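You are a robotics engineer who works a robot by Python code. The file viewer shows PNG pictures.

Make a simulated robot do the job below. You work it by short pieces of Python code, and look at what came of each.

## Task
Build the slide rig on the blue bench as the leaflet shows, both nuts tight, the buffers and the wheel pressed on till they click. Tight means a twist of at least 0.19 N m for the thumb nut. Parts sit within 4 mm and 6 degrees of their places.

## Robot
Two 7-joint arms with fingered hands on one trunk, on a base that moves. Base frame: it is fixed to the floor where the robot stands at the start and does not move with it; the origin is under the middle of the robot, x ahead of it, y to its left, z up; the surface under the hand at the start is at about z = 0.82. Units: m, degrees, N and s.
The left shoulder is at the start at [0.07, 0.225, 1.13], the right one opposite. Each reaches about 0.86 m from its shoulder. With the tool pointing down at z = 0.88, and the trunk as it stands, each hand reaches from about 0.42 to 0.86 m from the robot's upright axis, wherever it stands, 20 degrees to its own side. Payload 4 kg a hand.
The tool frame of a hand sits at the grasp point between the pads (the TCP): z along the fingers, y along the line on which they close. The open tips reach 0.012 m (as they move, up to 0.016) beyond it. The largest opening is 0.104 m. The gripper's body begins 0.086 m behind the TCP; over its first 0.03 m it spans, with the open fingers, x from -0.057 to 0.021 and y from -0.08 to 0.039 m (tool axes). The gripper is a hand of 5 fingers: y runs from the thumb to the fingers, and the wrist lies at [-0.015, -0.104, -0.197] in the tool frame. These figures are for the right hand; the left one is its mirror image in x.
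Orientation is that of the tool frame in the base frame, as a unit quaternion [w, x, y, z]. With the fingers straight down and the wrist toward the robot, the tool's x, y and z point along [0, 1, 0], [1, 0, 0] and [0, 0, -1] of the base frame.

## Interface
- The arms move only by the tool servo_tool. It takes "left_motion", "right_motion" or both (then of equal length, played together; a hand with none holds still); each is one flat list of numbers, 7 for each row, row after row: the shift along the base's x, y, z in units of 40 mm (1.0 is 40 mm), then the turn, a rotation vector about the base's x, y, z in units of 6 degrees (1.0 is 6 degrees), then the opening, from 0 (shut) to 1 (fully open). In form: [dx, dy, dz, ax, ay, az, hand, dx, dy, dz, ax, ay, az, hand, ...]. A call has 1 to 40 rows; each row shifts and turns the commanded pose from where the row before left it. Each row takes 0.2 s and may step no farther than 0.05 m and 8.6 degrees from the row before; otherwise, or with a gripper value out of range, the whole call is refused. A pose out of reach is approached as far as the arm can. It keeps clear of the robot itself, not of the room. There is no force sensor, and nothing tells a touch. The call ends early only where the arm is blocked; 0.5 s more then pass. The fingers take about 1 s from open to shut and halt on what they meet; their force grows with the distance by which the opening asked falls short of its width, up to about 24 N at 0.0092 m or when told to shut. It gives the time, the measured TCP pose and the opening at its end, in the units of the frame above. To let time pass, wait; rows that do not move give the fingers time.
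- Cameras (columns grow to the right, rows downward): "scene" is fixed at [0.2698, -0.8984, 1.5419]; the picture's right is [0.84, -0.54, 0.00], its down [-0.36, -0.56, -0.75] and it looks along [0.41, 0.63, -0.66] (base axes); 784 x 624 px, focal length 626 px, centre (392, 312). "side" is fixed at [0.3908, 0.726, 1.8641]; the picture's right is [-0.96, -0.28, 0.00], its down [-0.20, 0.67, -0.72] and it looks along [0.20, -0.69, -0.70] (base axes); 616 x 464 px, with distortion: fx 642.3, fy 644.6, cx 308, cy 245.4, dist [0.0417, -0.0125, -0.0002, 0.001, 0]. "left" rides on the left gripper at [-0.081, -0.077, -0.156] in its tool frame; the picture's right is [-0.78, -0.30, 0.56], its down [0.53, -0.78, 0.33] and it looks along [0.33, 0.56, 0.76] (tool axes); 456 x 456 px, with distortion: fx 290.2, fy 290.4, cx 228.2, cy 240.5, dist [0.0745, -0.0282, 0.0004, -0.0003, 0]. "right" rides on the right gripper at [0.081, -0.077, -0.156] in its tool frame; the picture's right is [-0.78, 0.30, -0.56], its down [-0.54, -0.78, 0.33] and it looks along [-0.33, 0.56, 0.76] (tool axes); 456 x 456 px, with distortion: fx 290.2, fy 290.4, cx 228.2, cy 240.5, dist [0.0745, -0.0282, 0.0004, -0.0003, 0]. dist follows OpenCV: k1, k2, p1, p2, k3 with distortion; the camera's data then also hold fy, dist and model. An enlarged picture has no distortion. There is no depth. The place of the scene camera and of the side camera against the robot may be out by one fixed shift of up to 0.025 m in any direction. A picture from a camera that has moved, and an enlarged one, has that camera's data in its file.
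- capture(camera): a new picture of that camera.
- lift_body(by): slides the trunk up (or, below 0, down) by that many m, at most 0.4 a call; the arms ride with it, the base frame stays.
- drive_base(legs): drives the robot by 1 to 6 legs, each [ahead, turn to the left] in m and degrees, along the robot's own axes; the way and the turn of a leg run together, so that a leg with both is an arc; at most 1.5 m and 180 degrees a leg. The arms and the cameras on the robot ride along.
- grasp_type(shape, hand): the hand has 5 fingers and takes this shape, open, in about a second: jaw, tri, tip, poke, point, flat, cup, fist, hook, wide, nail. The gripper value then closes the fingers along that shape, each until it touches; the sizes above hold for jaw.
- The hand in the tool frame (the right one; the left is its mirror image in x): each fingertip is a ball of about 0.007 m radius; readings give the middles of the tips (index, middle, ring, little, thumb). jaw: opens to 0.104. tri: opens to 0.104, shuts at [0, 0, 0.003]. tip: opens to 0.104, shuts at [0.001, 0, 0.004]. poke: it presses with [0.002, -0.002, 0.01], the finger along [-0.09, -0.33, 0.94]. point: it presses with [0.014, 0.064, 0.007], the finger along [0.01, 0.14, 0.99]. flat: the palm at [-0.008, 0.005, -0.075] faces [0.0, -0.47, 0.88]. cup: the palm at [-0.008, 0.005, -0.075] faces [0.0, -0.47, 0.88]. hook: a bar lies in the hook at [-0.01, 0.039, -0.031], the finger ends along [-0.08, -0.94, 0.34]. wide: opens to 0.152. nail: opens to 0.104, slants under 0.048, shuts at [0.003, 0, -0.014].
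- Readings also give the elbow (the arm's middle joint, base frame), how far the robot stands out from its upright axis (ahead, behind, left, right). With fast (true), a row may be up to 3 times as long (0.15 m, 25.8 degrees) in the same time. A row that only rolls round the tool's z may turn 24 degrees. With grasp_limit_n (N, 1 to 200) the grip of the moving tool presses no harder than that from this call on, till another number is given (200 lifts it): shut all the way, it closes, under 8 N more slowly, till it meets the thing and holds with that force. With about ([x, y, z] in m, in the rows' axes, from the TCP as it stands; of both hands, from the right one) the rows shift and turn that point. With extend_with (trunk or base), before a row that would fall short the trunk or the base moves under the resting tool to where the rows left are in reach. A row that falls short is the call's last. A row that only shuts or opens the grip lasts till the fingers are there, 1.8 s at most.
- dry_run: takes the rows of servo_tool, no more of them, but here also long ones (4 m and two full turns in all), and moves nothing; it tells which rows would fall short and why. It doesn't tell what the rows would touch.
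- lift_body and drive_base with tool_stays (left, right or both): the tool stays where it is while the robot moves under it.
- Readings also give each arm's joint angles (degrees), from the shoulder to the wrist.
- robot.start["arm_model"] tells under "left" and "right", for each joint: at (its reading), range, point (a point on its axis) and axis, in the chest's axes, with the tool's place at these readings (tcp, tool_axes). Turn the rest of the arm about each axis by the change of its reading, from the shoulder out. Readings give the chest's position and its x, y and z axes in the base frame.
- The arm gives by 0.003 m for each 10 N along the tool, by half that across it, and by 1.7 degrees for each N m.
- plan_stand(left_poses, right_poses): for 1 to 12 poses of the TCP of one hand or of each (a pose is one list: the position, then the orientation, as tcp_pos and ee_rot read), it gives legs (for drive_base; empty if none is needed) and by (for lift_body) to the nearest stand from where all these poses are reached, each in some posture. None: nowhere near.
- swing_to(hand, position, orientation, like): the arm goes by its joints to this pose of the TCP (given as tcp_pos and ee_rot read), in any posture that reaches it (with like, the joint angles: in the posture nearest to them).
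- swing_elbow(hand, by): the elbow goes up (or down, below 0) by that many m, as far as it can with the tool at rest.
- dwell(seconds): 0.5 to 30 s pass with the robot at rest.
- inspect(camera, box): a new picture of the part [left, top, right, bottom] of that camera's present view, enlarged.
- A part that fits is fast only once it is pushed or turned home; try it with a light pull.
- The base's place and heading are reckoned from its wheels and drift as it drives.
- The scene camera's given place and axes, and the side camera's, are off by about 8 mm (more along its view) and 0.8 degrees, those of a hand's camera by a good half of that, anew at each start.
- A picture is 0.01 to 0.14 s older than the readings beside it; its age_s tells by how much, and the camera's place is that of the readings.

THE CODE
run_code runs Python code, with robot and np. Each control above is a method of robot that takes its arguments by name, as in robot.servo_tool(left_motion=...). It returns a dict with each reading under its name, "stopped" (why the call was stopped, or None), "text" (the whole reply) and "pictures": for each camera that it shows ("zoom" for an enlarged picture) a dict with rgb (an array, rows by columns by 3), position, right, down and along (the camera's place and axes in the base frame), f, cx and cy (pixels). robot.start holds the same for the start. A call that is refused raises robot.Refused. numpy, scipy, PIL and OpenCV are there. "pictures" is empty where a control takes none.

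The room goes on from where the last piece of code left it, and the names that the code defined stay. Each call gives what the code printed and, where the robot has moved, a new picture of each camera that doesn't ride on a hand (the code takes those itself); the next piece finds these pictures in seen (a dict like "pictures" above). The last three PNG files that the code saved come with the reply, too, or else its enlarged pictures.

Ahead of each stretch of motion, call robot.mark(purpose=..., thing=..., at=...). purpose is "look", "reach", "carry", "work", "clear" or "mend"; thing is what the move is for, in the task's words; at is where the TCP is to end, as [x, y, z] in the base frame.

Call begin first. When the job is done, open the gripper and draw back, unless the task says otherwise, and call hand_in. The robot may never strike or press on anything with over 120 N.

Request:
begin()

```text
The code runs in /workdir/runs/start0.
time: 0.0
left_tcp_pos: [0.587, 0.0999, 1.0822]
left_ee_rot: [0.001, 0.707, 0.707, 0.0]
left_grip_width: 0.1036
left_shape: jaw
left_fingertips: [[-0.0055, 0.0584, 0.0029], [0.0111, 0.0586, 0.0043], [0.0285, 0.0601, 0.0004], [0.044, 0.0572, -0.0185], [0.0, -0.0591, 0.0024]]
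left_joint angles: [73.8, 16.6, -38.6, 97.6, 37.6, -115.2, 44.1]
left_elbow: [0.3848, 0.307, 1.059]
right_tcp_pos: [0.4703, -0.2981, 1.1401]
right_ee_rot: [0.0, 0.707, 0.707, 0.0]
right_grip_width: 0.1035
right_shape: jaw
right_fingertips: [[0.0056, 0.0575, 0.0032], [-0.0106, 0.0597, 0.004], [-0.0278, 0.0585, -0.0001], [-0.0433, 0.0571, -0.019], [0.0003, -0.0581, 0.0026]]
right_joint angles: [-5.9, 126.1, 26.9, 116.4, 105.8, -60.3, 43.4]
right_elbow: [0.1109, -0.4863, 1.3296]
trunk travel left (down, up): [-0.625, 0.315]
robot x, y, heading: [-0.0039, -0.0016, -0.2]
stands out: [0.663, 0.27, 0.381, 0.568]
chest position: [0.0004, -0.0011, 1.1297]
chest axes: [[1.0, 0.0, -0.0002], [0.0, 1.0, 0.0001], [0.0002, -0.0001, 1.0]]
at 0 s; pictures: scene, side
```

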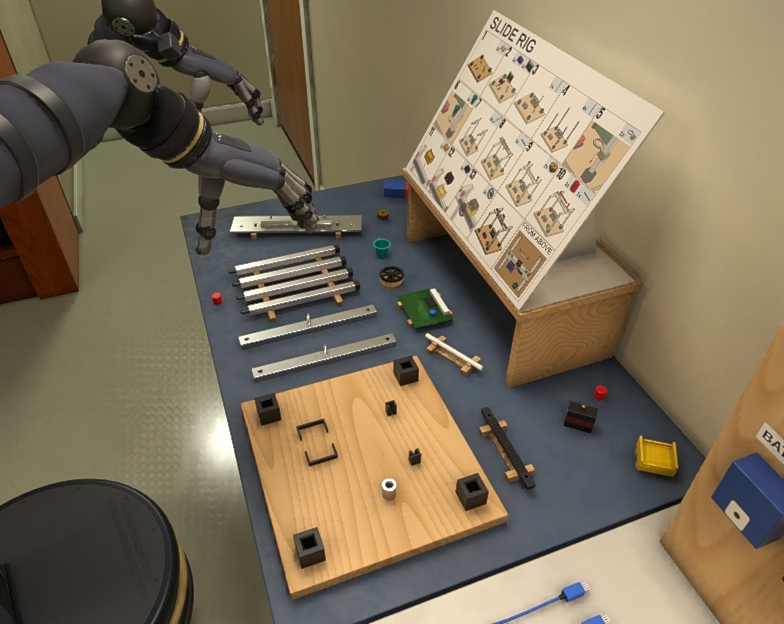

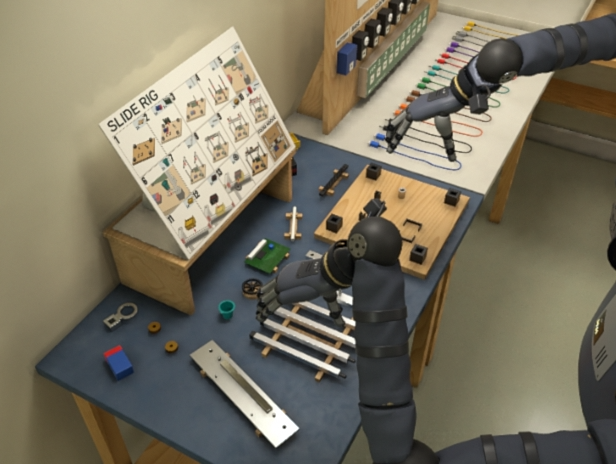

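```python
from PIL import Image
import cv2, json
def save(p,name):
    Image.fromarray(p['rgb'] if isinstance(p,dict) else p).save(name)
print(robot.start.keys())
for k,v in robot.start['pictures'].items():
    print(k,{a:b for a,b in v.items() if a!='rgb'})
print(robot.start['arm_model'])
r=robot.inspect(camera='scene',box=[400,0,670,320])
z=r['pictures']['zoom']; print(z['rgb'].shape,{a:b for a,b in z.items() if a!='rgb'})
save(z,'leaf.png')
```

```text
dict_keys(['stopped', 'text', 'time', 'left_tcp_pos', 'left_ee_rot', 'left_grip_width', 'left_shape', 'left_fingertips', 'left_joint angles', 'left_elbow', 'right_tcp_pos', 'right_ee_rot', 'right_grip_width', 'right_shape', 'right_fingertips', 'right_joint angles', 'right_elbow', 'trunk travel left (down, up)', 'robot x, y, heading', 'stands out', 'chest position', 'chest axes', 'pictures', 'arm_model'])
scene {'position': array([ 0.2698, -0.8984,  1.5419]), 'right': array([ 0.8402, -0.5423,  0.    ]), 'down': array([-0.3583, -0.5552, -0.7506]), 'along': array([ 0.407 ,  0.6307, -0.6608]), 'f': 626.5, 'cx': 392.0, 'cy': 312.0, 'age_s': 0.042}
right {'position': array([ 0.3938, -0.2177,  1.2942]), 'right': array([ 0.2975, -0.7767,  0.5552]), 'down': array([-0.7768, -0.535 , -0.3322]), 'along': array([ 0.5551, -0.3325, -0.7625]), 'f': 290.2, 'cx': 228.2, 'cy': 240.5, 'fy': 290.4, 'dist': array([ 0.0745, -0.0282,  0.0004, -0.0003,  0.    ]), 'model': 'radial', 'age_s': 0.039}
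left {'position': array([0.5093, 0.0202, 1.2379]), 'right': array([-0.2952, -0.7765, -0.5567]), 'down': array([-0.7773,  0.534 , -0.3327]), 'along': array([ 0.5555,  0.3345, -0.7613]), 'f': 290.2, 'cx': 228.2, 'cy': 240.5, 'fy': 290.4, 'dist': array([ 0.0745, -0.0282,  0.0004, -0.0003,  0.    ]), 'model': 'radial', 'age_s': 0.036}
side {'position': array([0.3908, 0.726 , 1.8641]), 'right': array([-0.9589, -0.2836,  0.    ]), 'down': array([-0.1981,  0.6698, -0.7156]), 'along': array([ 0.203 , -0.6862, -0.6985]), 'f': 642.3, 'cx': 308.0, 'cy': 245.4, 'fy': 644.6, 'dist': array([ 0.0417, -0.0125, -0.0002,  0.001 ,  0.    ]), 'model': 'radial', 'age_s': 0.038}
{'left': {'at': [73.84, 16.6, -38.55, 97.62, 37.62, -115.17, 44.1], 'range': [[-66.0, 170.0], [-23.0, 147.0], [-147.0, 147.0], [2.0, 144.0], [-164.0, 164.0], [-115.0, 115.0], [-172.0, 172.0]], 'point': [[0.0698, 0.1551, 0.0001], [0.0698, 0.2251, 0.0001], [0.1609, 0.2534, -0.0263], [0.3813, 0.3075, -0.0739], [0.4267, 0.2491, -0.0048], [0.4822, 0.1163, 0.1493], [0.5153, 0.1163, 0.1053]], 'axis': [[0.0, -1.0, 0.0001], [0.2781, 0.0001, 0.9605], [-0.9205, -0.2857, 0.2666], [0.0413, -0.7495, -0.6607], [-0.2631, 0.6298, -0.7308], [-0.5557, -0.7182, -0.4188], [-0.6019, 0.0, 0.7986]], 'slides': [False, False, False, False, False, False, False], 'tcp': [0.5866, 0.1013, -0.048], 'tool_axes': [[-0.0001, 1.0, -0.0001], [1.0, 0.0001, 0.0001], [0.0001, -0.0001, -1.0]]}, 'right': {'at': [-5.88, 126.05, 26.92, 116.36, 105.81, -60.34, 43.41], 'range': [[-66.0, 170.0], [-23.0, 147.0], [-147.0, 147.0], [2.0, 144.0], [-164.0, 164.0], [-115.0, 115.0], [-172.0, 172.0]], 'point': [[0.0698, -0.1549, 0.0001], [0.0698, -0.2249, 0.0001], [0.0758, -0.3049, 0.0581], [0.1082, -0.4864, 0.1988], [0.197, -0.4392, 0.2101], [0.3659, -0.3132, 0.2069], [0.399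, -0.3132, 0.163]], 'axis': [[0.0, -1.0, 0.0001], [-0.9948, 0.0, 0.1023], [0.0602, -0.8084, 0.5855], [-0.3766, 0.5248, 0.7634], [0.8016, 0.5976, -0.0154], [0.5493, -0.7262, 0.4134], [0.6017, 0.0004, -0.7987]], 'slides': [False, False, False, False, False, False, False], 'tcp': [0.4703, -0.2981, 0.0096], 'tool_axes': [[-0.0006, 1.0, 0.0001], [1.0, 0.0006, -0.0002], [-0.0002, 0.0001, -1.0]]}}
(624, 784, 3) {'position': array([ 0.2698, -0.8984,  1.5419]), 'right': array([ 0.8402, -0.5423,  0.    ]), 'down': array([-0.3583, -0.5552, -0.7506]), 'along': array([ 0.407 ,  0.6307, -0.6608]), 'f': 1221.6, 'cx': 113.2, 'cy': 608.4, 'age_s': 0.042}
at 0 s; pictures: leaf.png
```

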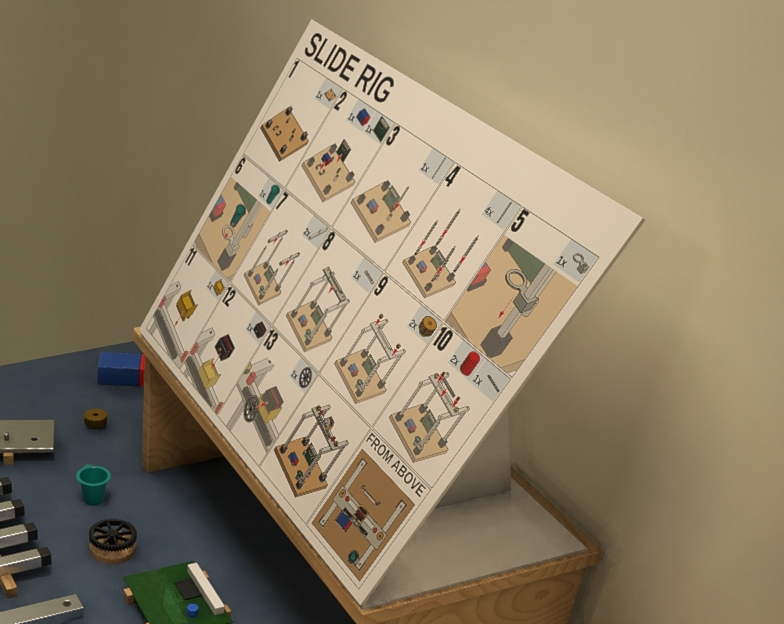

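```python
for h in ['left','right']:
    p=robot.capture(camera=h)['pictures'][h]
    save(p,h+'.png')
r=robot.inspect(camera='side',box=[90,20,310,270])
save(r['pictures']['zoom'],'leaf2.png')
```

```text
at 0 s; pictures: left.png, right.png, leaf2.png
```

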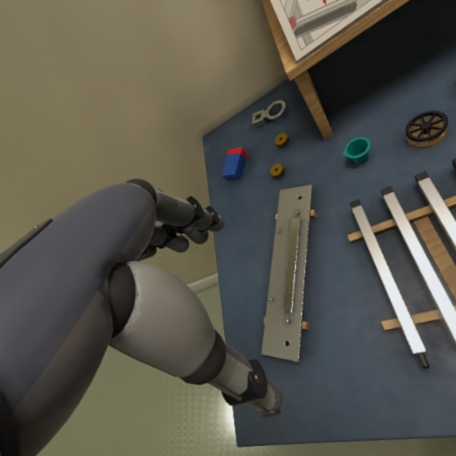

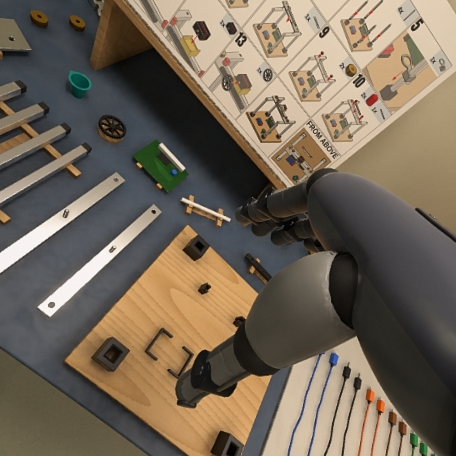

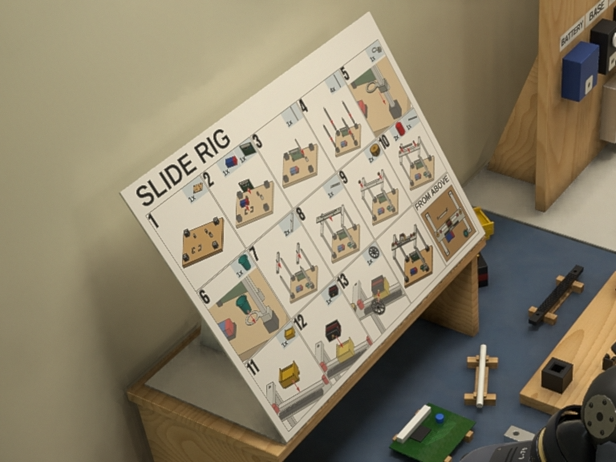

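```python
src = r'''
import numpy as np, cv2
from PIL import Image
from scipy.spatial.transform import Rotation as Rot
def save(p,name):
    Image.fromarray(p['rgb'] if isinstance(p,dict) else p).save(name)
def camR(c):
    R=np.array([c['right'],c['down'],c['along']],float)
    u,s,vt=np.linalg.svd(R); return u@vt
def camK(c):
    return np.array([[c['f'],0,c['cx']],[0,c.get('fy',c['f']),c['cy']],[0,0,1.]])
def camD(c):
    d=c.get('dist',None)
    return np.zeros(5) if d is None else np.array(d,float)
def proj(c,P):
    P=np.atleast_2d(np.array(P,float))
    q=(P-np.array(c['position']))@camR(c).T
    x=q[:,0]/q[:,2]; y=q[:,1]/q[:,2]
    k1,k2,p1,p2,k3=camD(c); r2=x*x+y*y
    a=1+k1*r2+k2*r2**2+k3*r2**3
    xd=x*a+2*p1*x*y+p2*(r2+2*x*x); yd=y*a+p1*(r2+2*y*y)+2*p2*x*y
    K=camK(c)
    return np.c_[K[0,0]*xd+K[0,2],K[1,1]*yd+K[1,2]]
def ray(c,uv):
    n=cv2.undistortPoints(np.array(uv,float).reshape(-1,1,2),camK(c),camD(c)).reshape(-1,2)
    d=np.c_[n,np.ones(len(n))]@camR(c)
    d/=np.linalg.norm(d,axis=1)[:,None]
    return d[0] if np.ndim(uv)==1 else d
def onz(c,uv,z):
    d=np.atleast_2d(ray(c,uv)); o=np.array(c['position'])
    P=o+d*((z-o[2])/d[:,2])[:,None]
    return P[0] if np.ndim(uv)==1 else P
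def tri(obs):
    A=np.zeros((3,3)); b=np.zeros(3)
    for c,uv in obs:
        d=ray(c,uv); M=np.eye(3)-np.outer(d,d); A+=M; b+=M@np.array(c['position'])
    P=np.linalg.solve(A,b)
    err=[np.linalg.norm(np.cross(P-np.array(c['position']),ray(c,uv))) for c,uv in obs]
    return P,np.array(err)
'''
open('geo.py','w').write(src); exec(src)
np.set_printoptions(precision=4,suppress=True,linewidth=150)
def zoom(cam,box):
    return robot.inspect(camera=cam,box=[int(b) for b in box])['pictures']['zoom']
def cap(cam): return robot.capture(camera=cam)['pictures'][cam]
SC=robot.start['pictures']['scene']; SD=robot.start['pictures']['side']
z1=z; z2=r['pictures']['zoom']
cs=[(311,20),(644,217),(362,605),(141,336)]
cd=[(120,193),(369,12),(486,237),(286,443)]
L=[]
for a,b in zip(cs,cd):
    P,e=tri([(z1,a),(z2,b)]); print(P,e); L.append(P)
L=np.array(L)
def stitch(cam,base,corners_uv,zc,W=2000,H=1500,tw=130):
    # corners in zoom picture zc -> unit directions; homography from leaflet px to direction
    d=ray(zc,np.array(corners_uv,float))@camR(base).T
    n=d[:,:2]/d[:,2:]
    Hm=cv2.getPerspectiveTransform(np.float32([[0,0],[W,0],[W,H],[0,H]]),np.float32(n))
    gx,gy=np.meshgrid(np.arange(W),np.arange(H))
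    g=np.stack([gx,gy,np.ones_like(gx)],-1).reshape(-1,3)@Hm.T
    P=np.array(base['position'])+(g/g[:,2:])@camR(base)
    uv=proj(base,P)
    h,w=base['rgb'].shape[:2]; th=int(tw*h/w)
    out=np.zeros((H,W,3)); wt=np.zeros((H,W))
    for u0 in np.arange(max(uv[:,0].min()-3,0),min(uv[:,0].max(),w-5),tw-10):
        for v0 in np.arange(max(uv[:,1].min()-3,0),min(uv[:,1].max(),h-5),th-10):
            u0=min(u0,w-tw); v0=min(v0,h-th)
            if not ((uv[:,0]>u0)&(uv[:,0]<u0+tw)&(uv[:,1]>v0)&(uv[:,1]<v0+th)).any(): continue
            t=zoom(cam,[u0,v0,u0+tw,v0+th])
            m=proj(t,P).reshape(H,W,2).astype(np.float32)
            im=cv2.remap(t['rgb'],m[...,0],m[...,1],cv2.INTER_CUBIC)
            ww=np.clip(np.minimum(np.minimum(m[...,0]-2,w-3-m[...,0]),np.minimum(m[...,1]-2,h-3-m[...,1])),0,20)
            out+=im*ww[...,None]; wt+=ww
    return (out/np.maximum(wt,1e-6)[...,None]).astype(np.uint8)
LS=stitch('scene',SC,cs,z1)
save(LS,'LS.png')
```

```text
[ 1.0012 -0.071   1.237 ] [0.0009 0.0009]
[ 0.9148 -0.4819  1.2365] [0.0003 0.0003]
[ 0.768  -0.4493  0.9748] [0.0003 0.0003]
[ 0.8565 -0.0423  0.9742] [0.0032 0.0032]
at 0 s; pictures: LS.png
```

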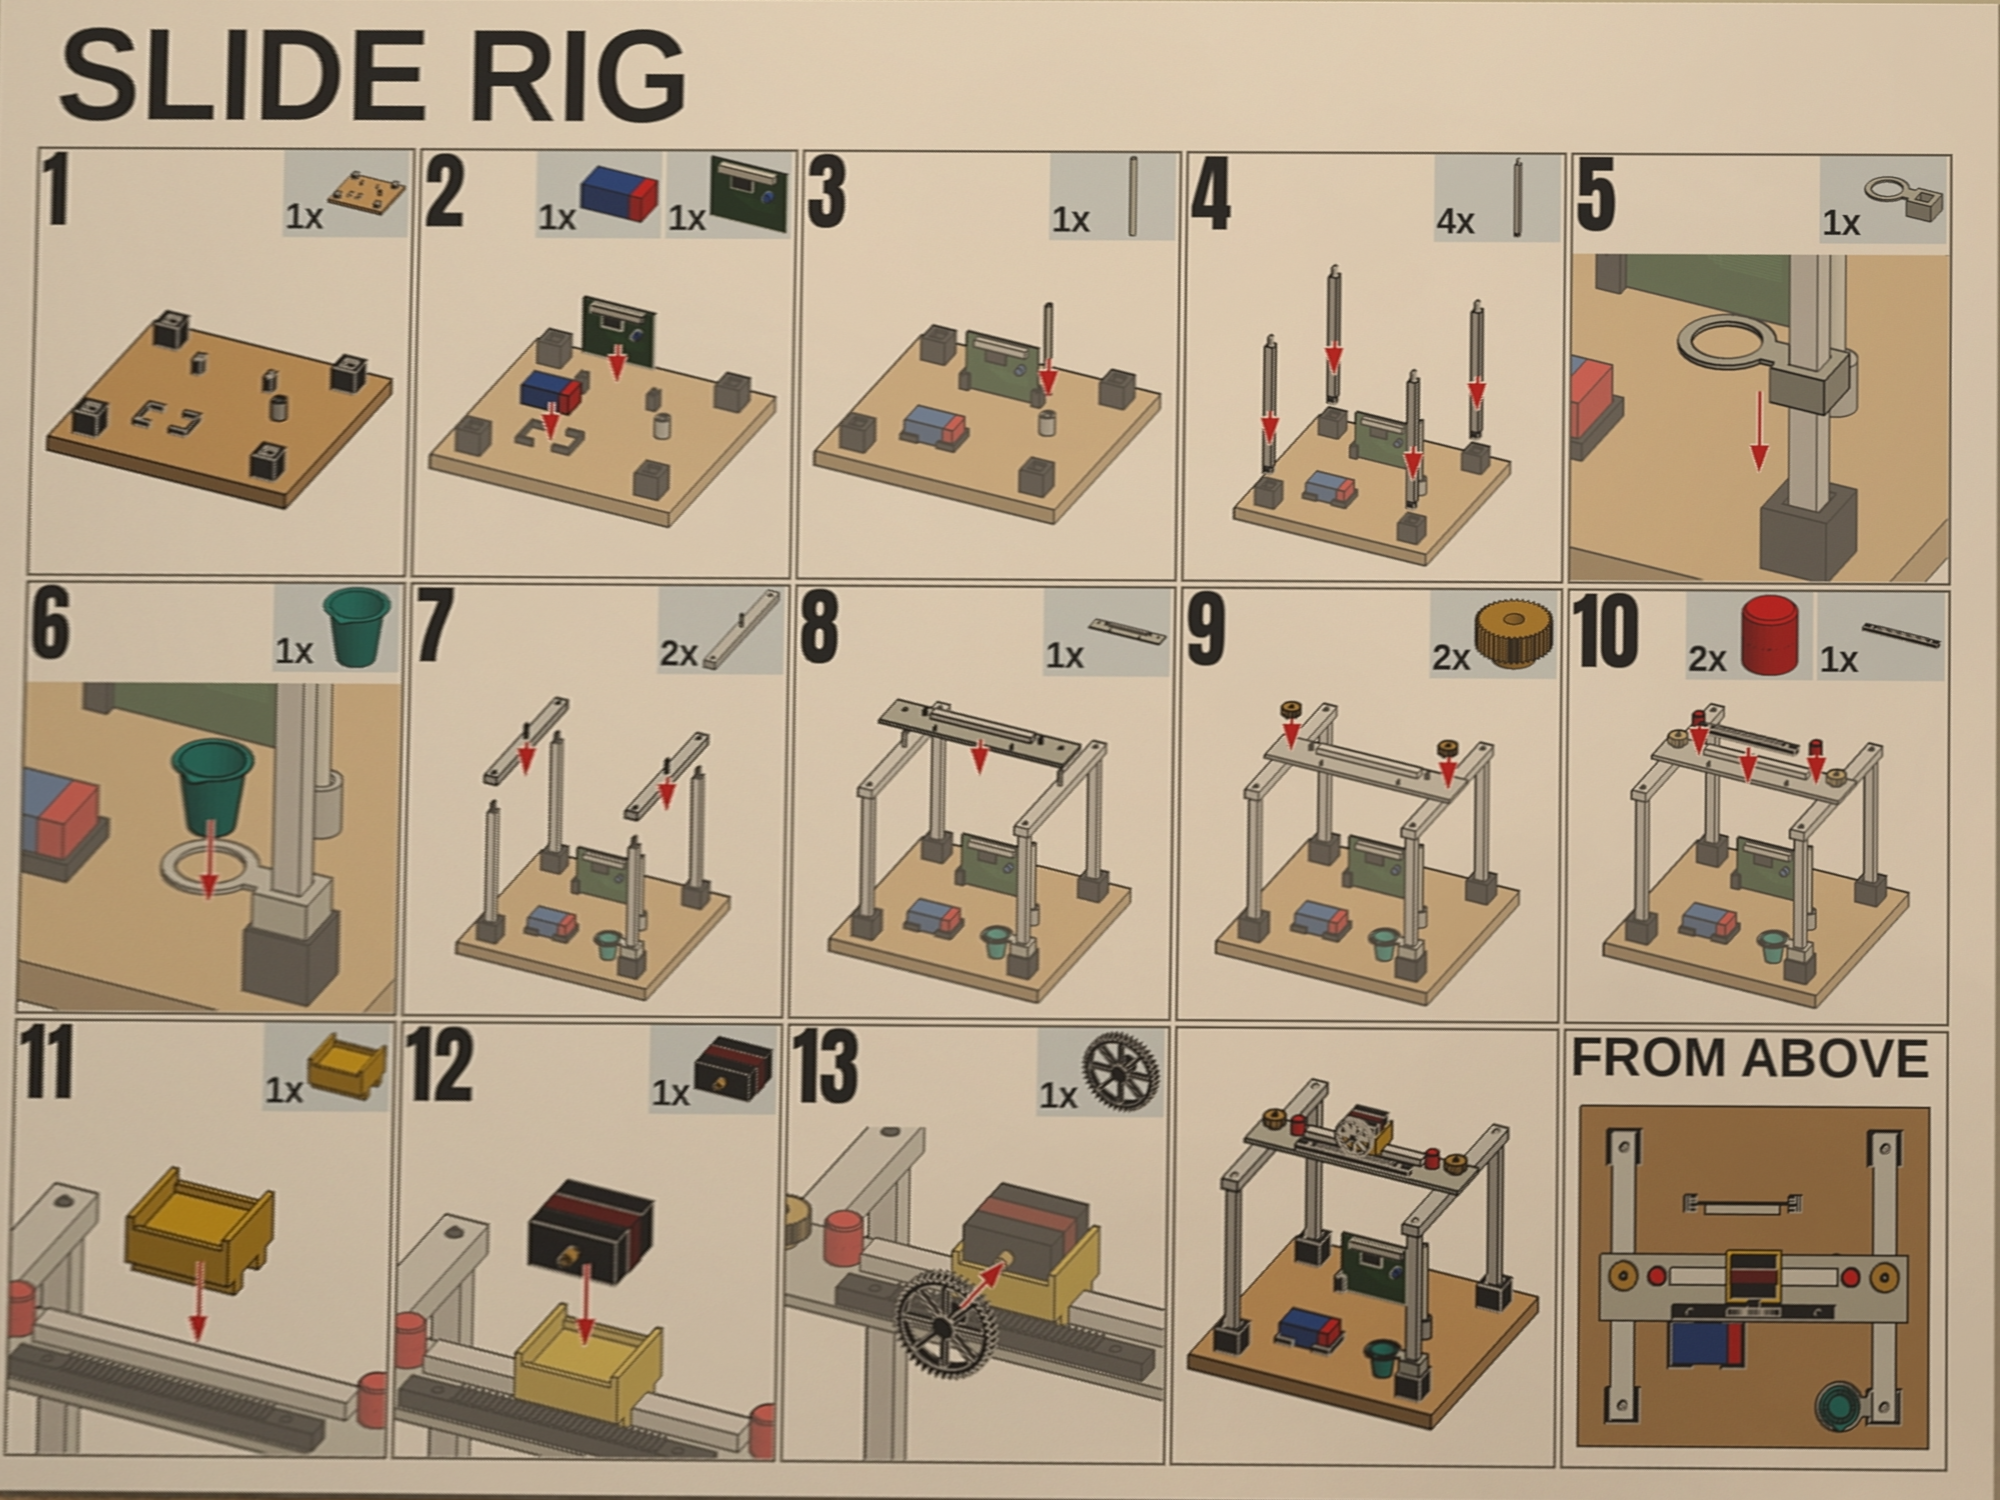

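```python
def crop(im,b,s=2):
    c=im[b[1]:b[3],b[0]:b[2]]
    return cv2.resize(c,None,fx=s,fy=s,interpolation=cv2.INTER_CUBIC)
save(crop(LS,[1170,1020,1960,1480],2.4),'a.png')
save(crop(LS,[0,1020,1180,1470],1.7),'b.png')
save(crop(LS,[780,580,1960,1030],1.7),'c.png')
```

```text
at 0 s; pictures: a.png
```

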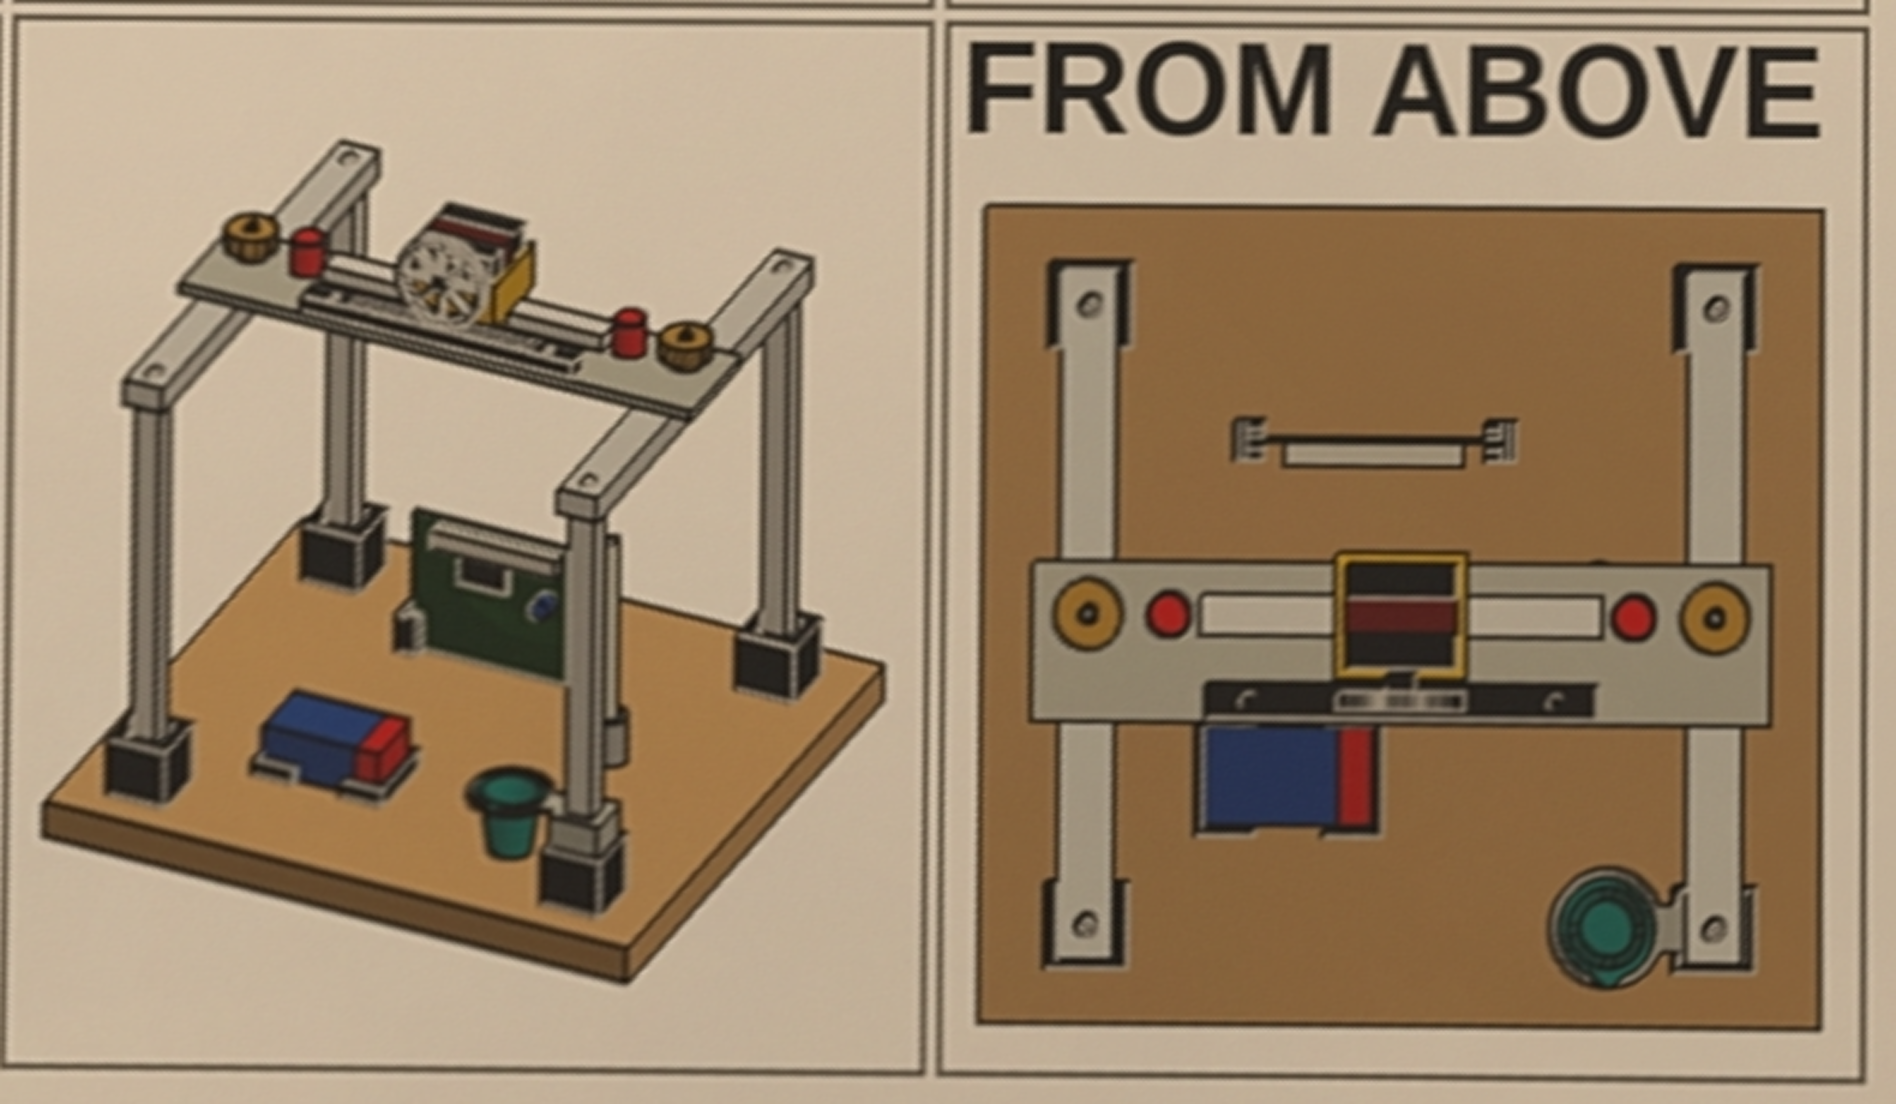

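View /workdir/runs/start0/b.png

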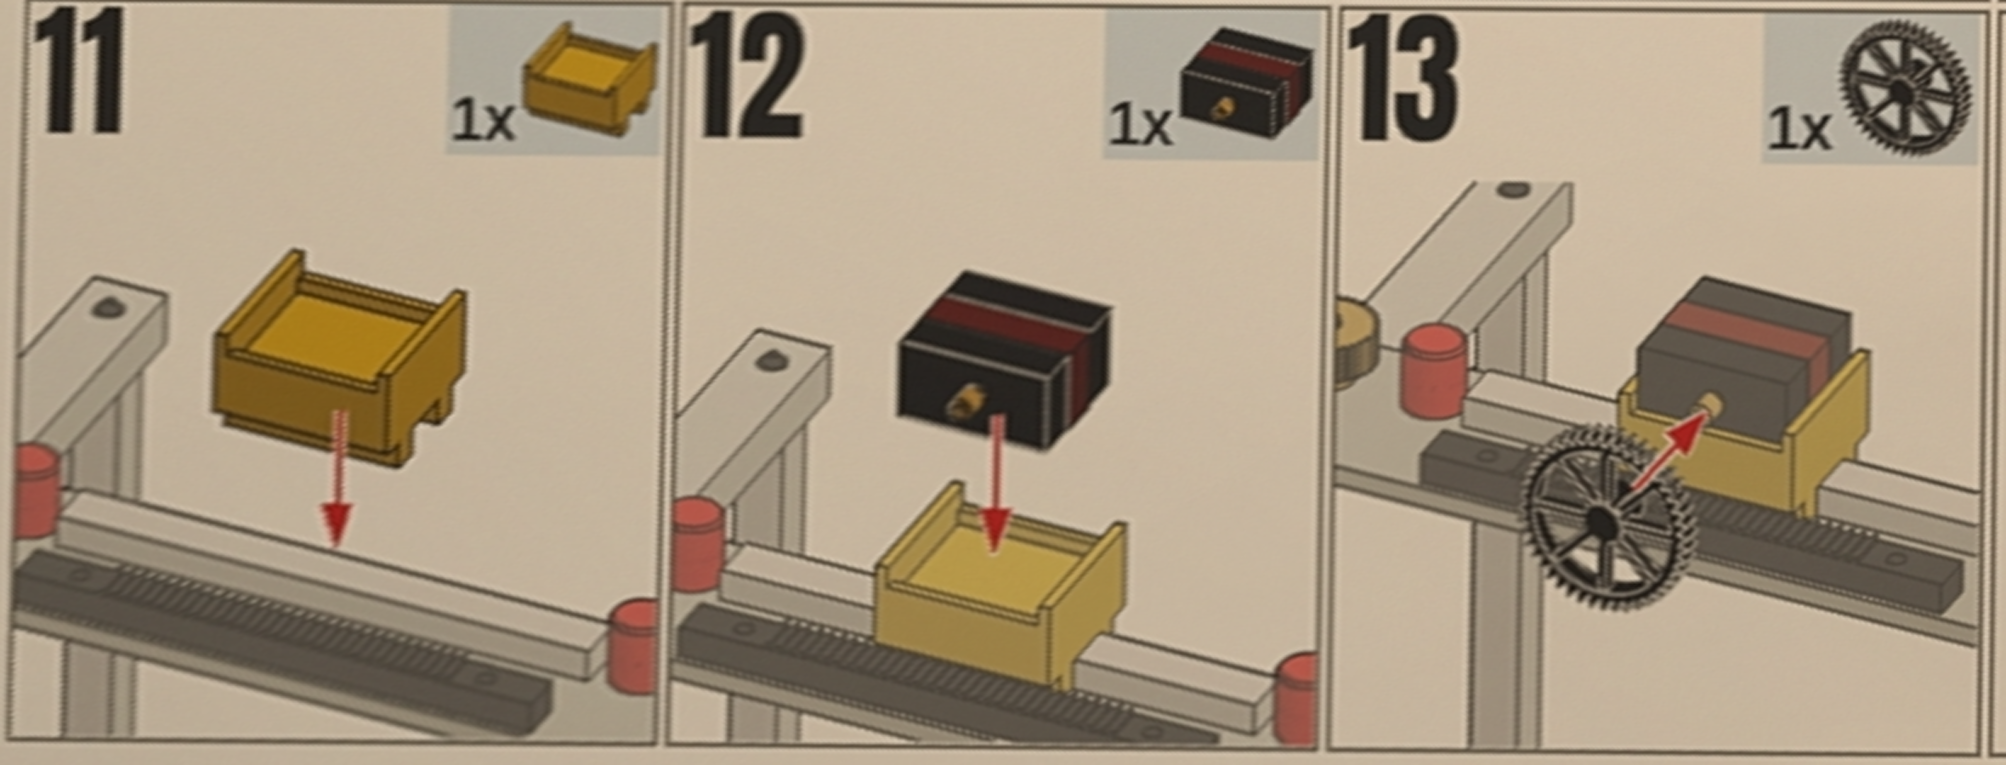

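View /workdir/runs/start0/c.png

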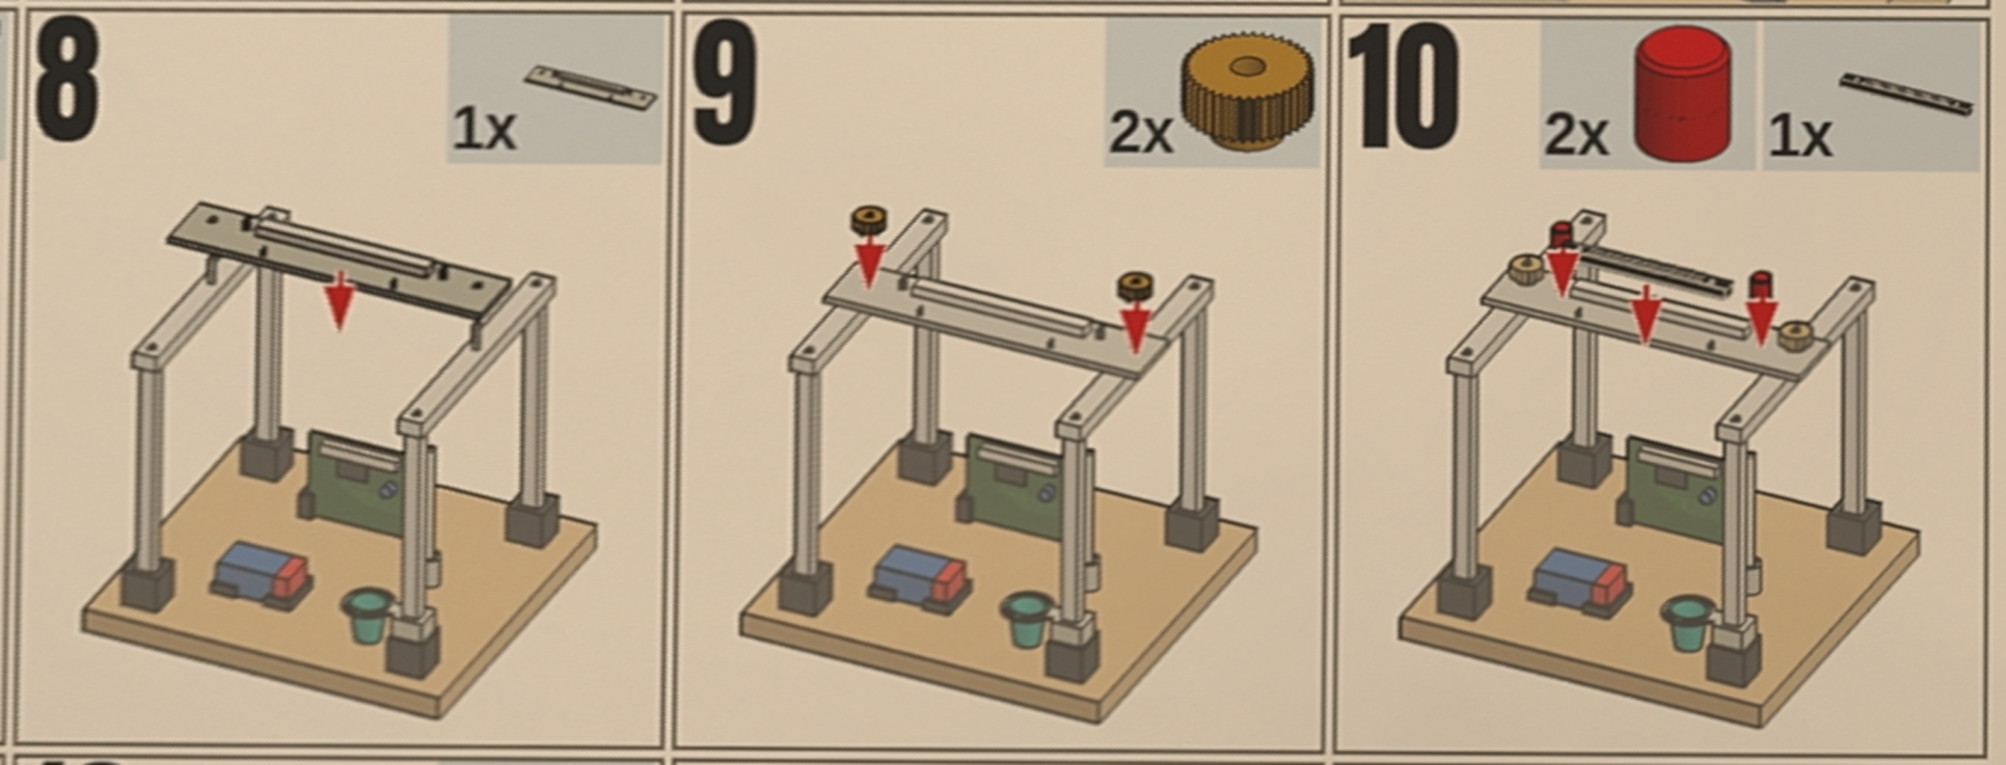

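```python
Z={}
Z['s1']=zoom('scene',[205,190,405,350]); save(Z['s1'],'a.png')
Z['s2']=zoom('scene',[360,230,520,390]); save(Z['s2'],'b.png')
Z['s3']=zoom('scene',[470,360,690,510]); save(Z['s3'],'c.png')
```

```text
at 0 s; pictures: a.png, b.png, c.png
```

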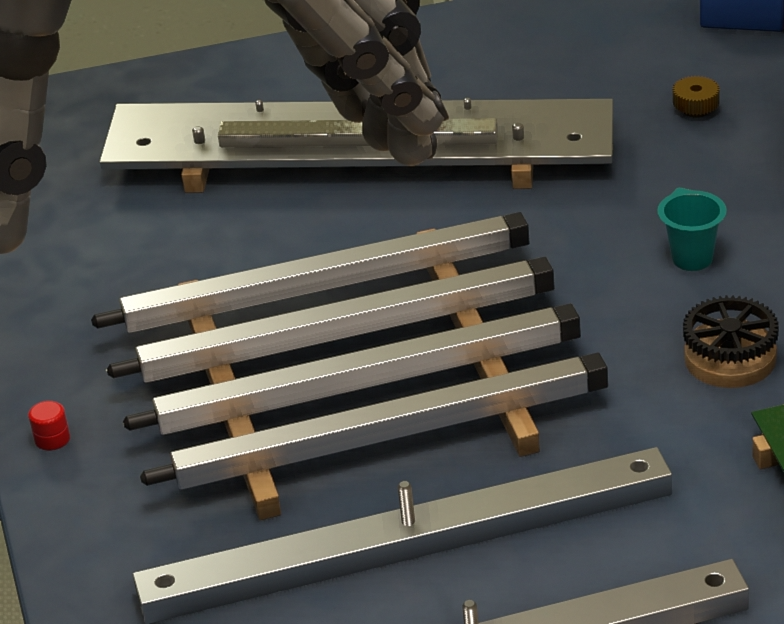

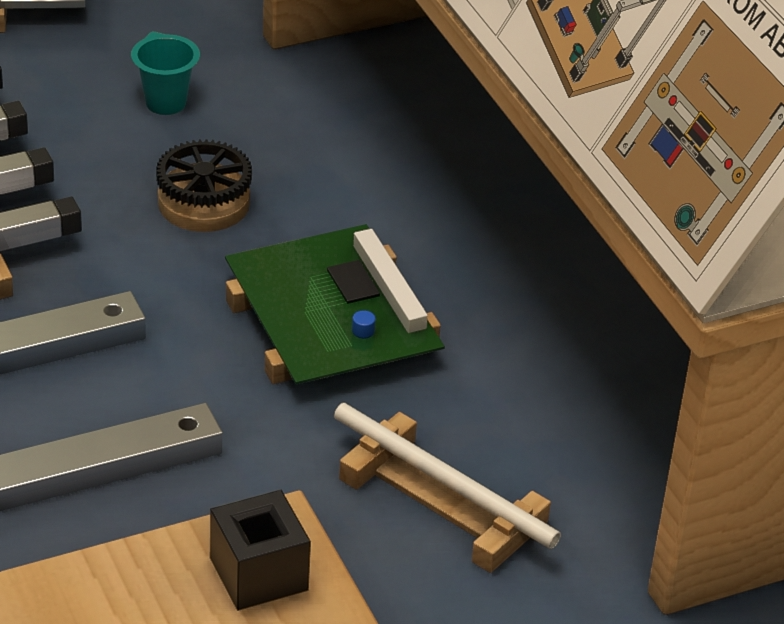

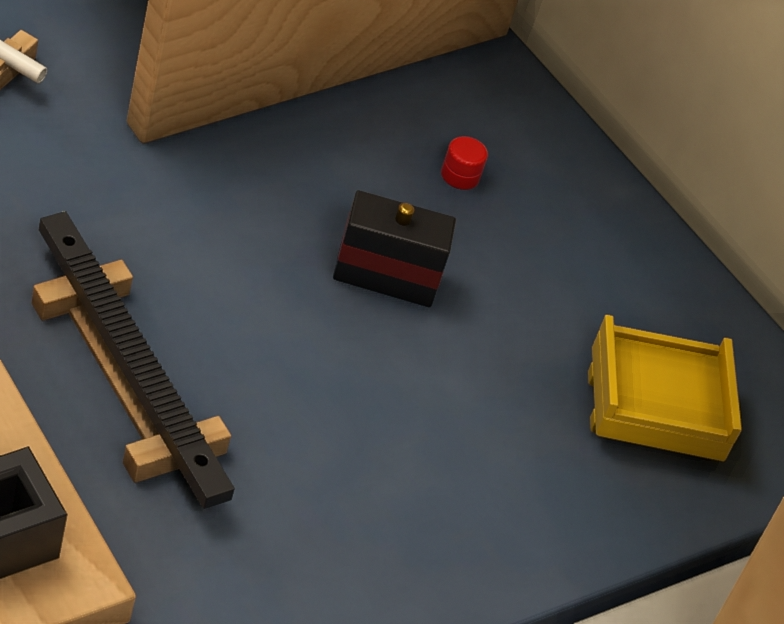

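```python
Z['s4']=zoom('scene',[230,340,520,600]); save(Z['s4'],'a.png')
Z['d1']=zoom('side',[90,280,210,390]); save(Z['d1'],'b.png')
Z['d2']=zoom('side',[170,310,370,460]); save(Z['d2'],'c.png')
```

```text
at 0 s; pictures: a.png, b.png, c.png
```

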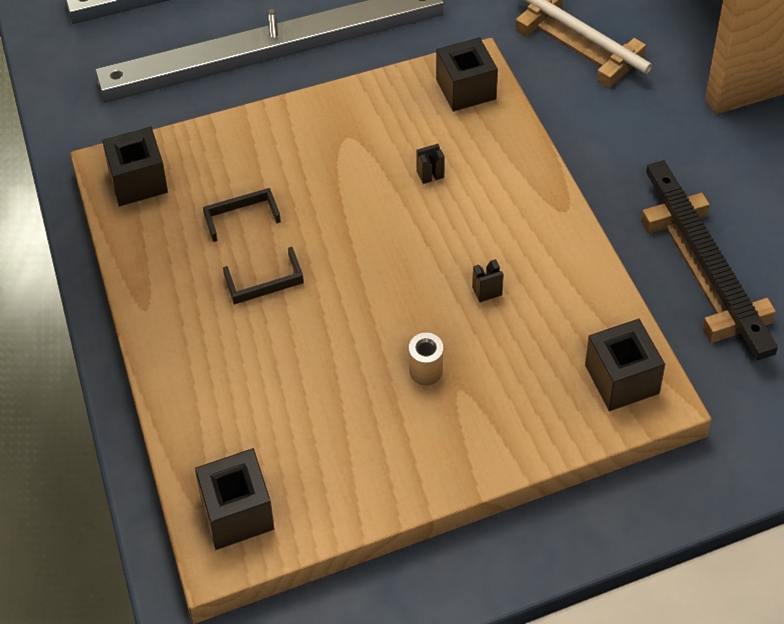

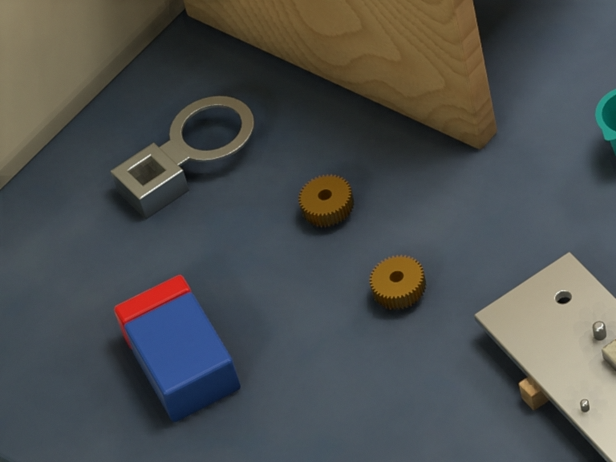

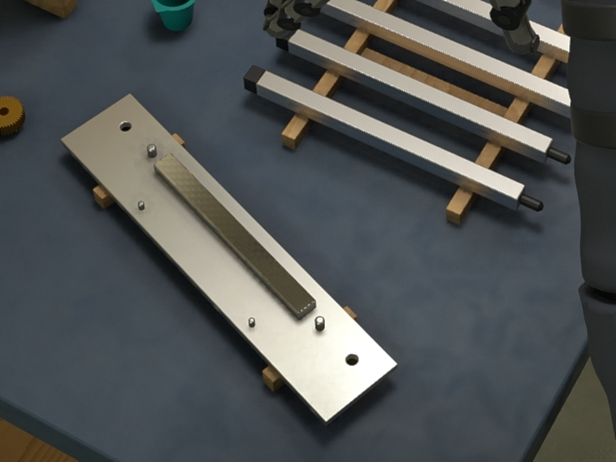

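```python
Z['d3']=zoom('side',[305,150,475,285]); save(Z['d3'],'a.png')
Z['d4']=zoom('side',[205,200,335,330]); save(Z['d4'],'b.png')
Z['d5']=zoom('side',[270,120,390,220]); save(Z['d5'],'c.png')
```

```text
at 0 s; pictures: a.png, b.png, c.png
```

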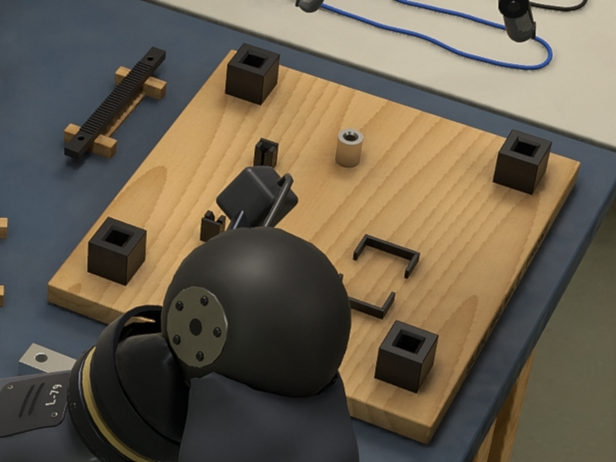

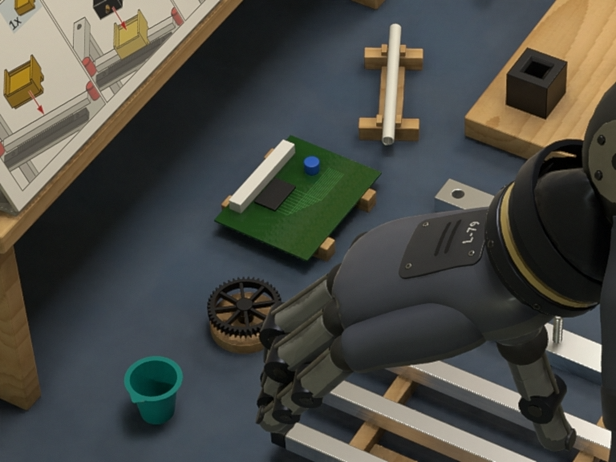

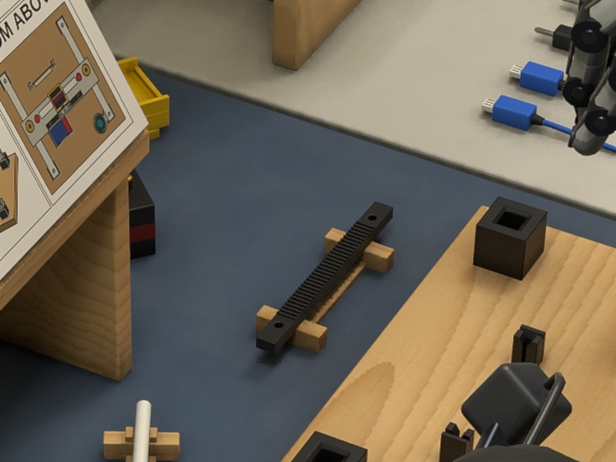

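```python
Z['l1']=zoom('left',[210,85,310,190]); save(Z['l1'],'a.png')
Z['l2']=zoom('left',[240,170,456,380]); save(Z['l2'],'b.png')
Z['l3']=zoom('left',[335,90,456,210]); save(Z['l3'],'c.png')
print({a:b for a,b in Z['l1'].items() if a!='rgb'})
```

```text
{'position': array([0.5093, 0.0202, 1.2379]), 'right': array([-0.2952, -0.7765, -0.5567]), 'down': array([-0.7773,  0.534 , -0.3327]), 'along': array([ 0.5555,  0.3345, -0.7613]), 'f': 1290.7, 'cx': 87.6, 'cy': 678.8, 'age_s': 0.036}
at 0 s; pictures: a.png, b.png, c.png
```

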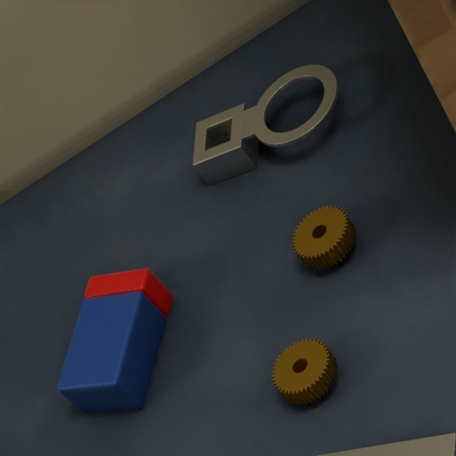

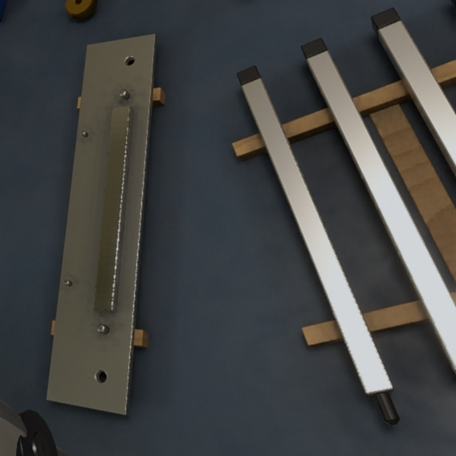

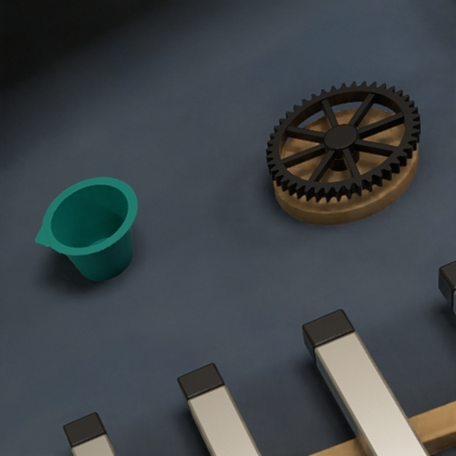

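```python
Z['r1']=zoom('right',[50,215,280,456]); save(Z['r1'],'a.png')
Z['r2']=zoom('right',[90,100,240,250]); save(Z['r2'],'b.png')
Z['r3']=zoom('right',[0,0,170,170]); save(Z['r3'],'c.png')
```

```text
at 0 s; pictures: a.png, b.png, c.png
```

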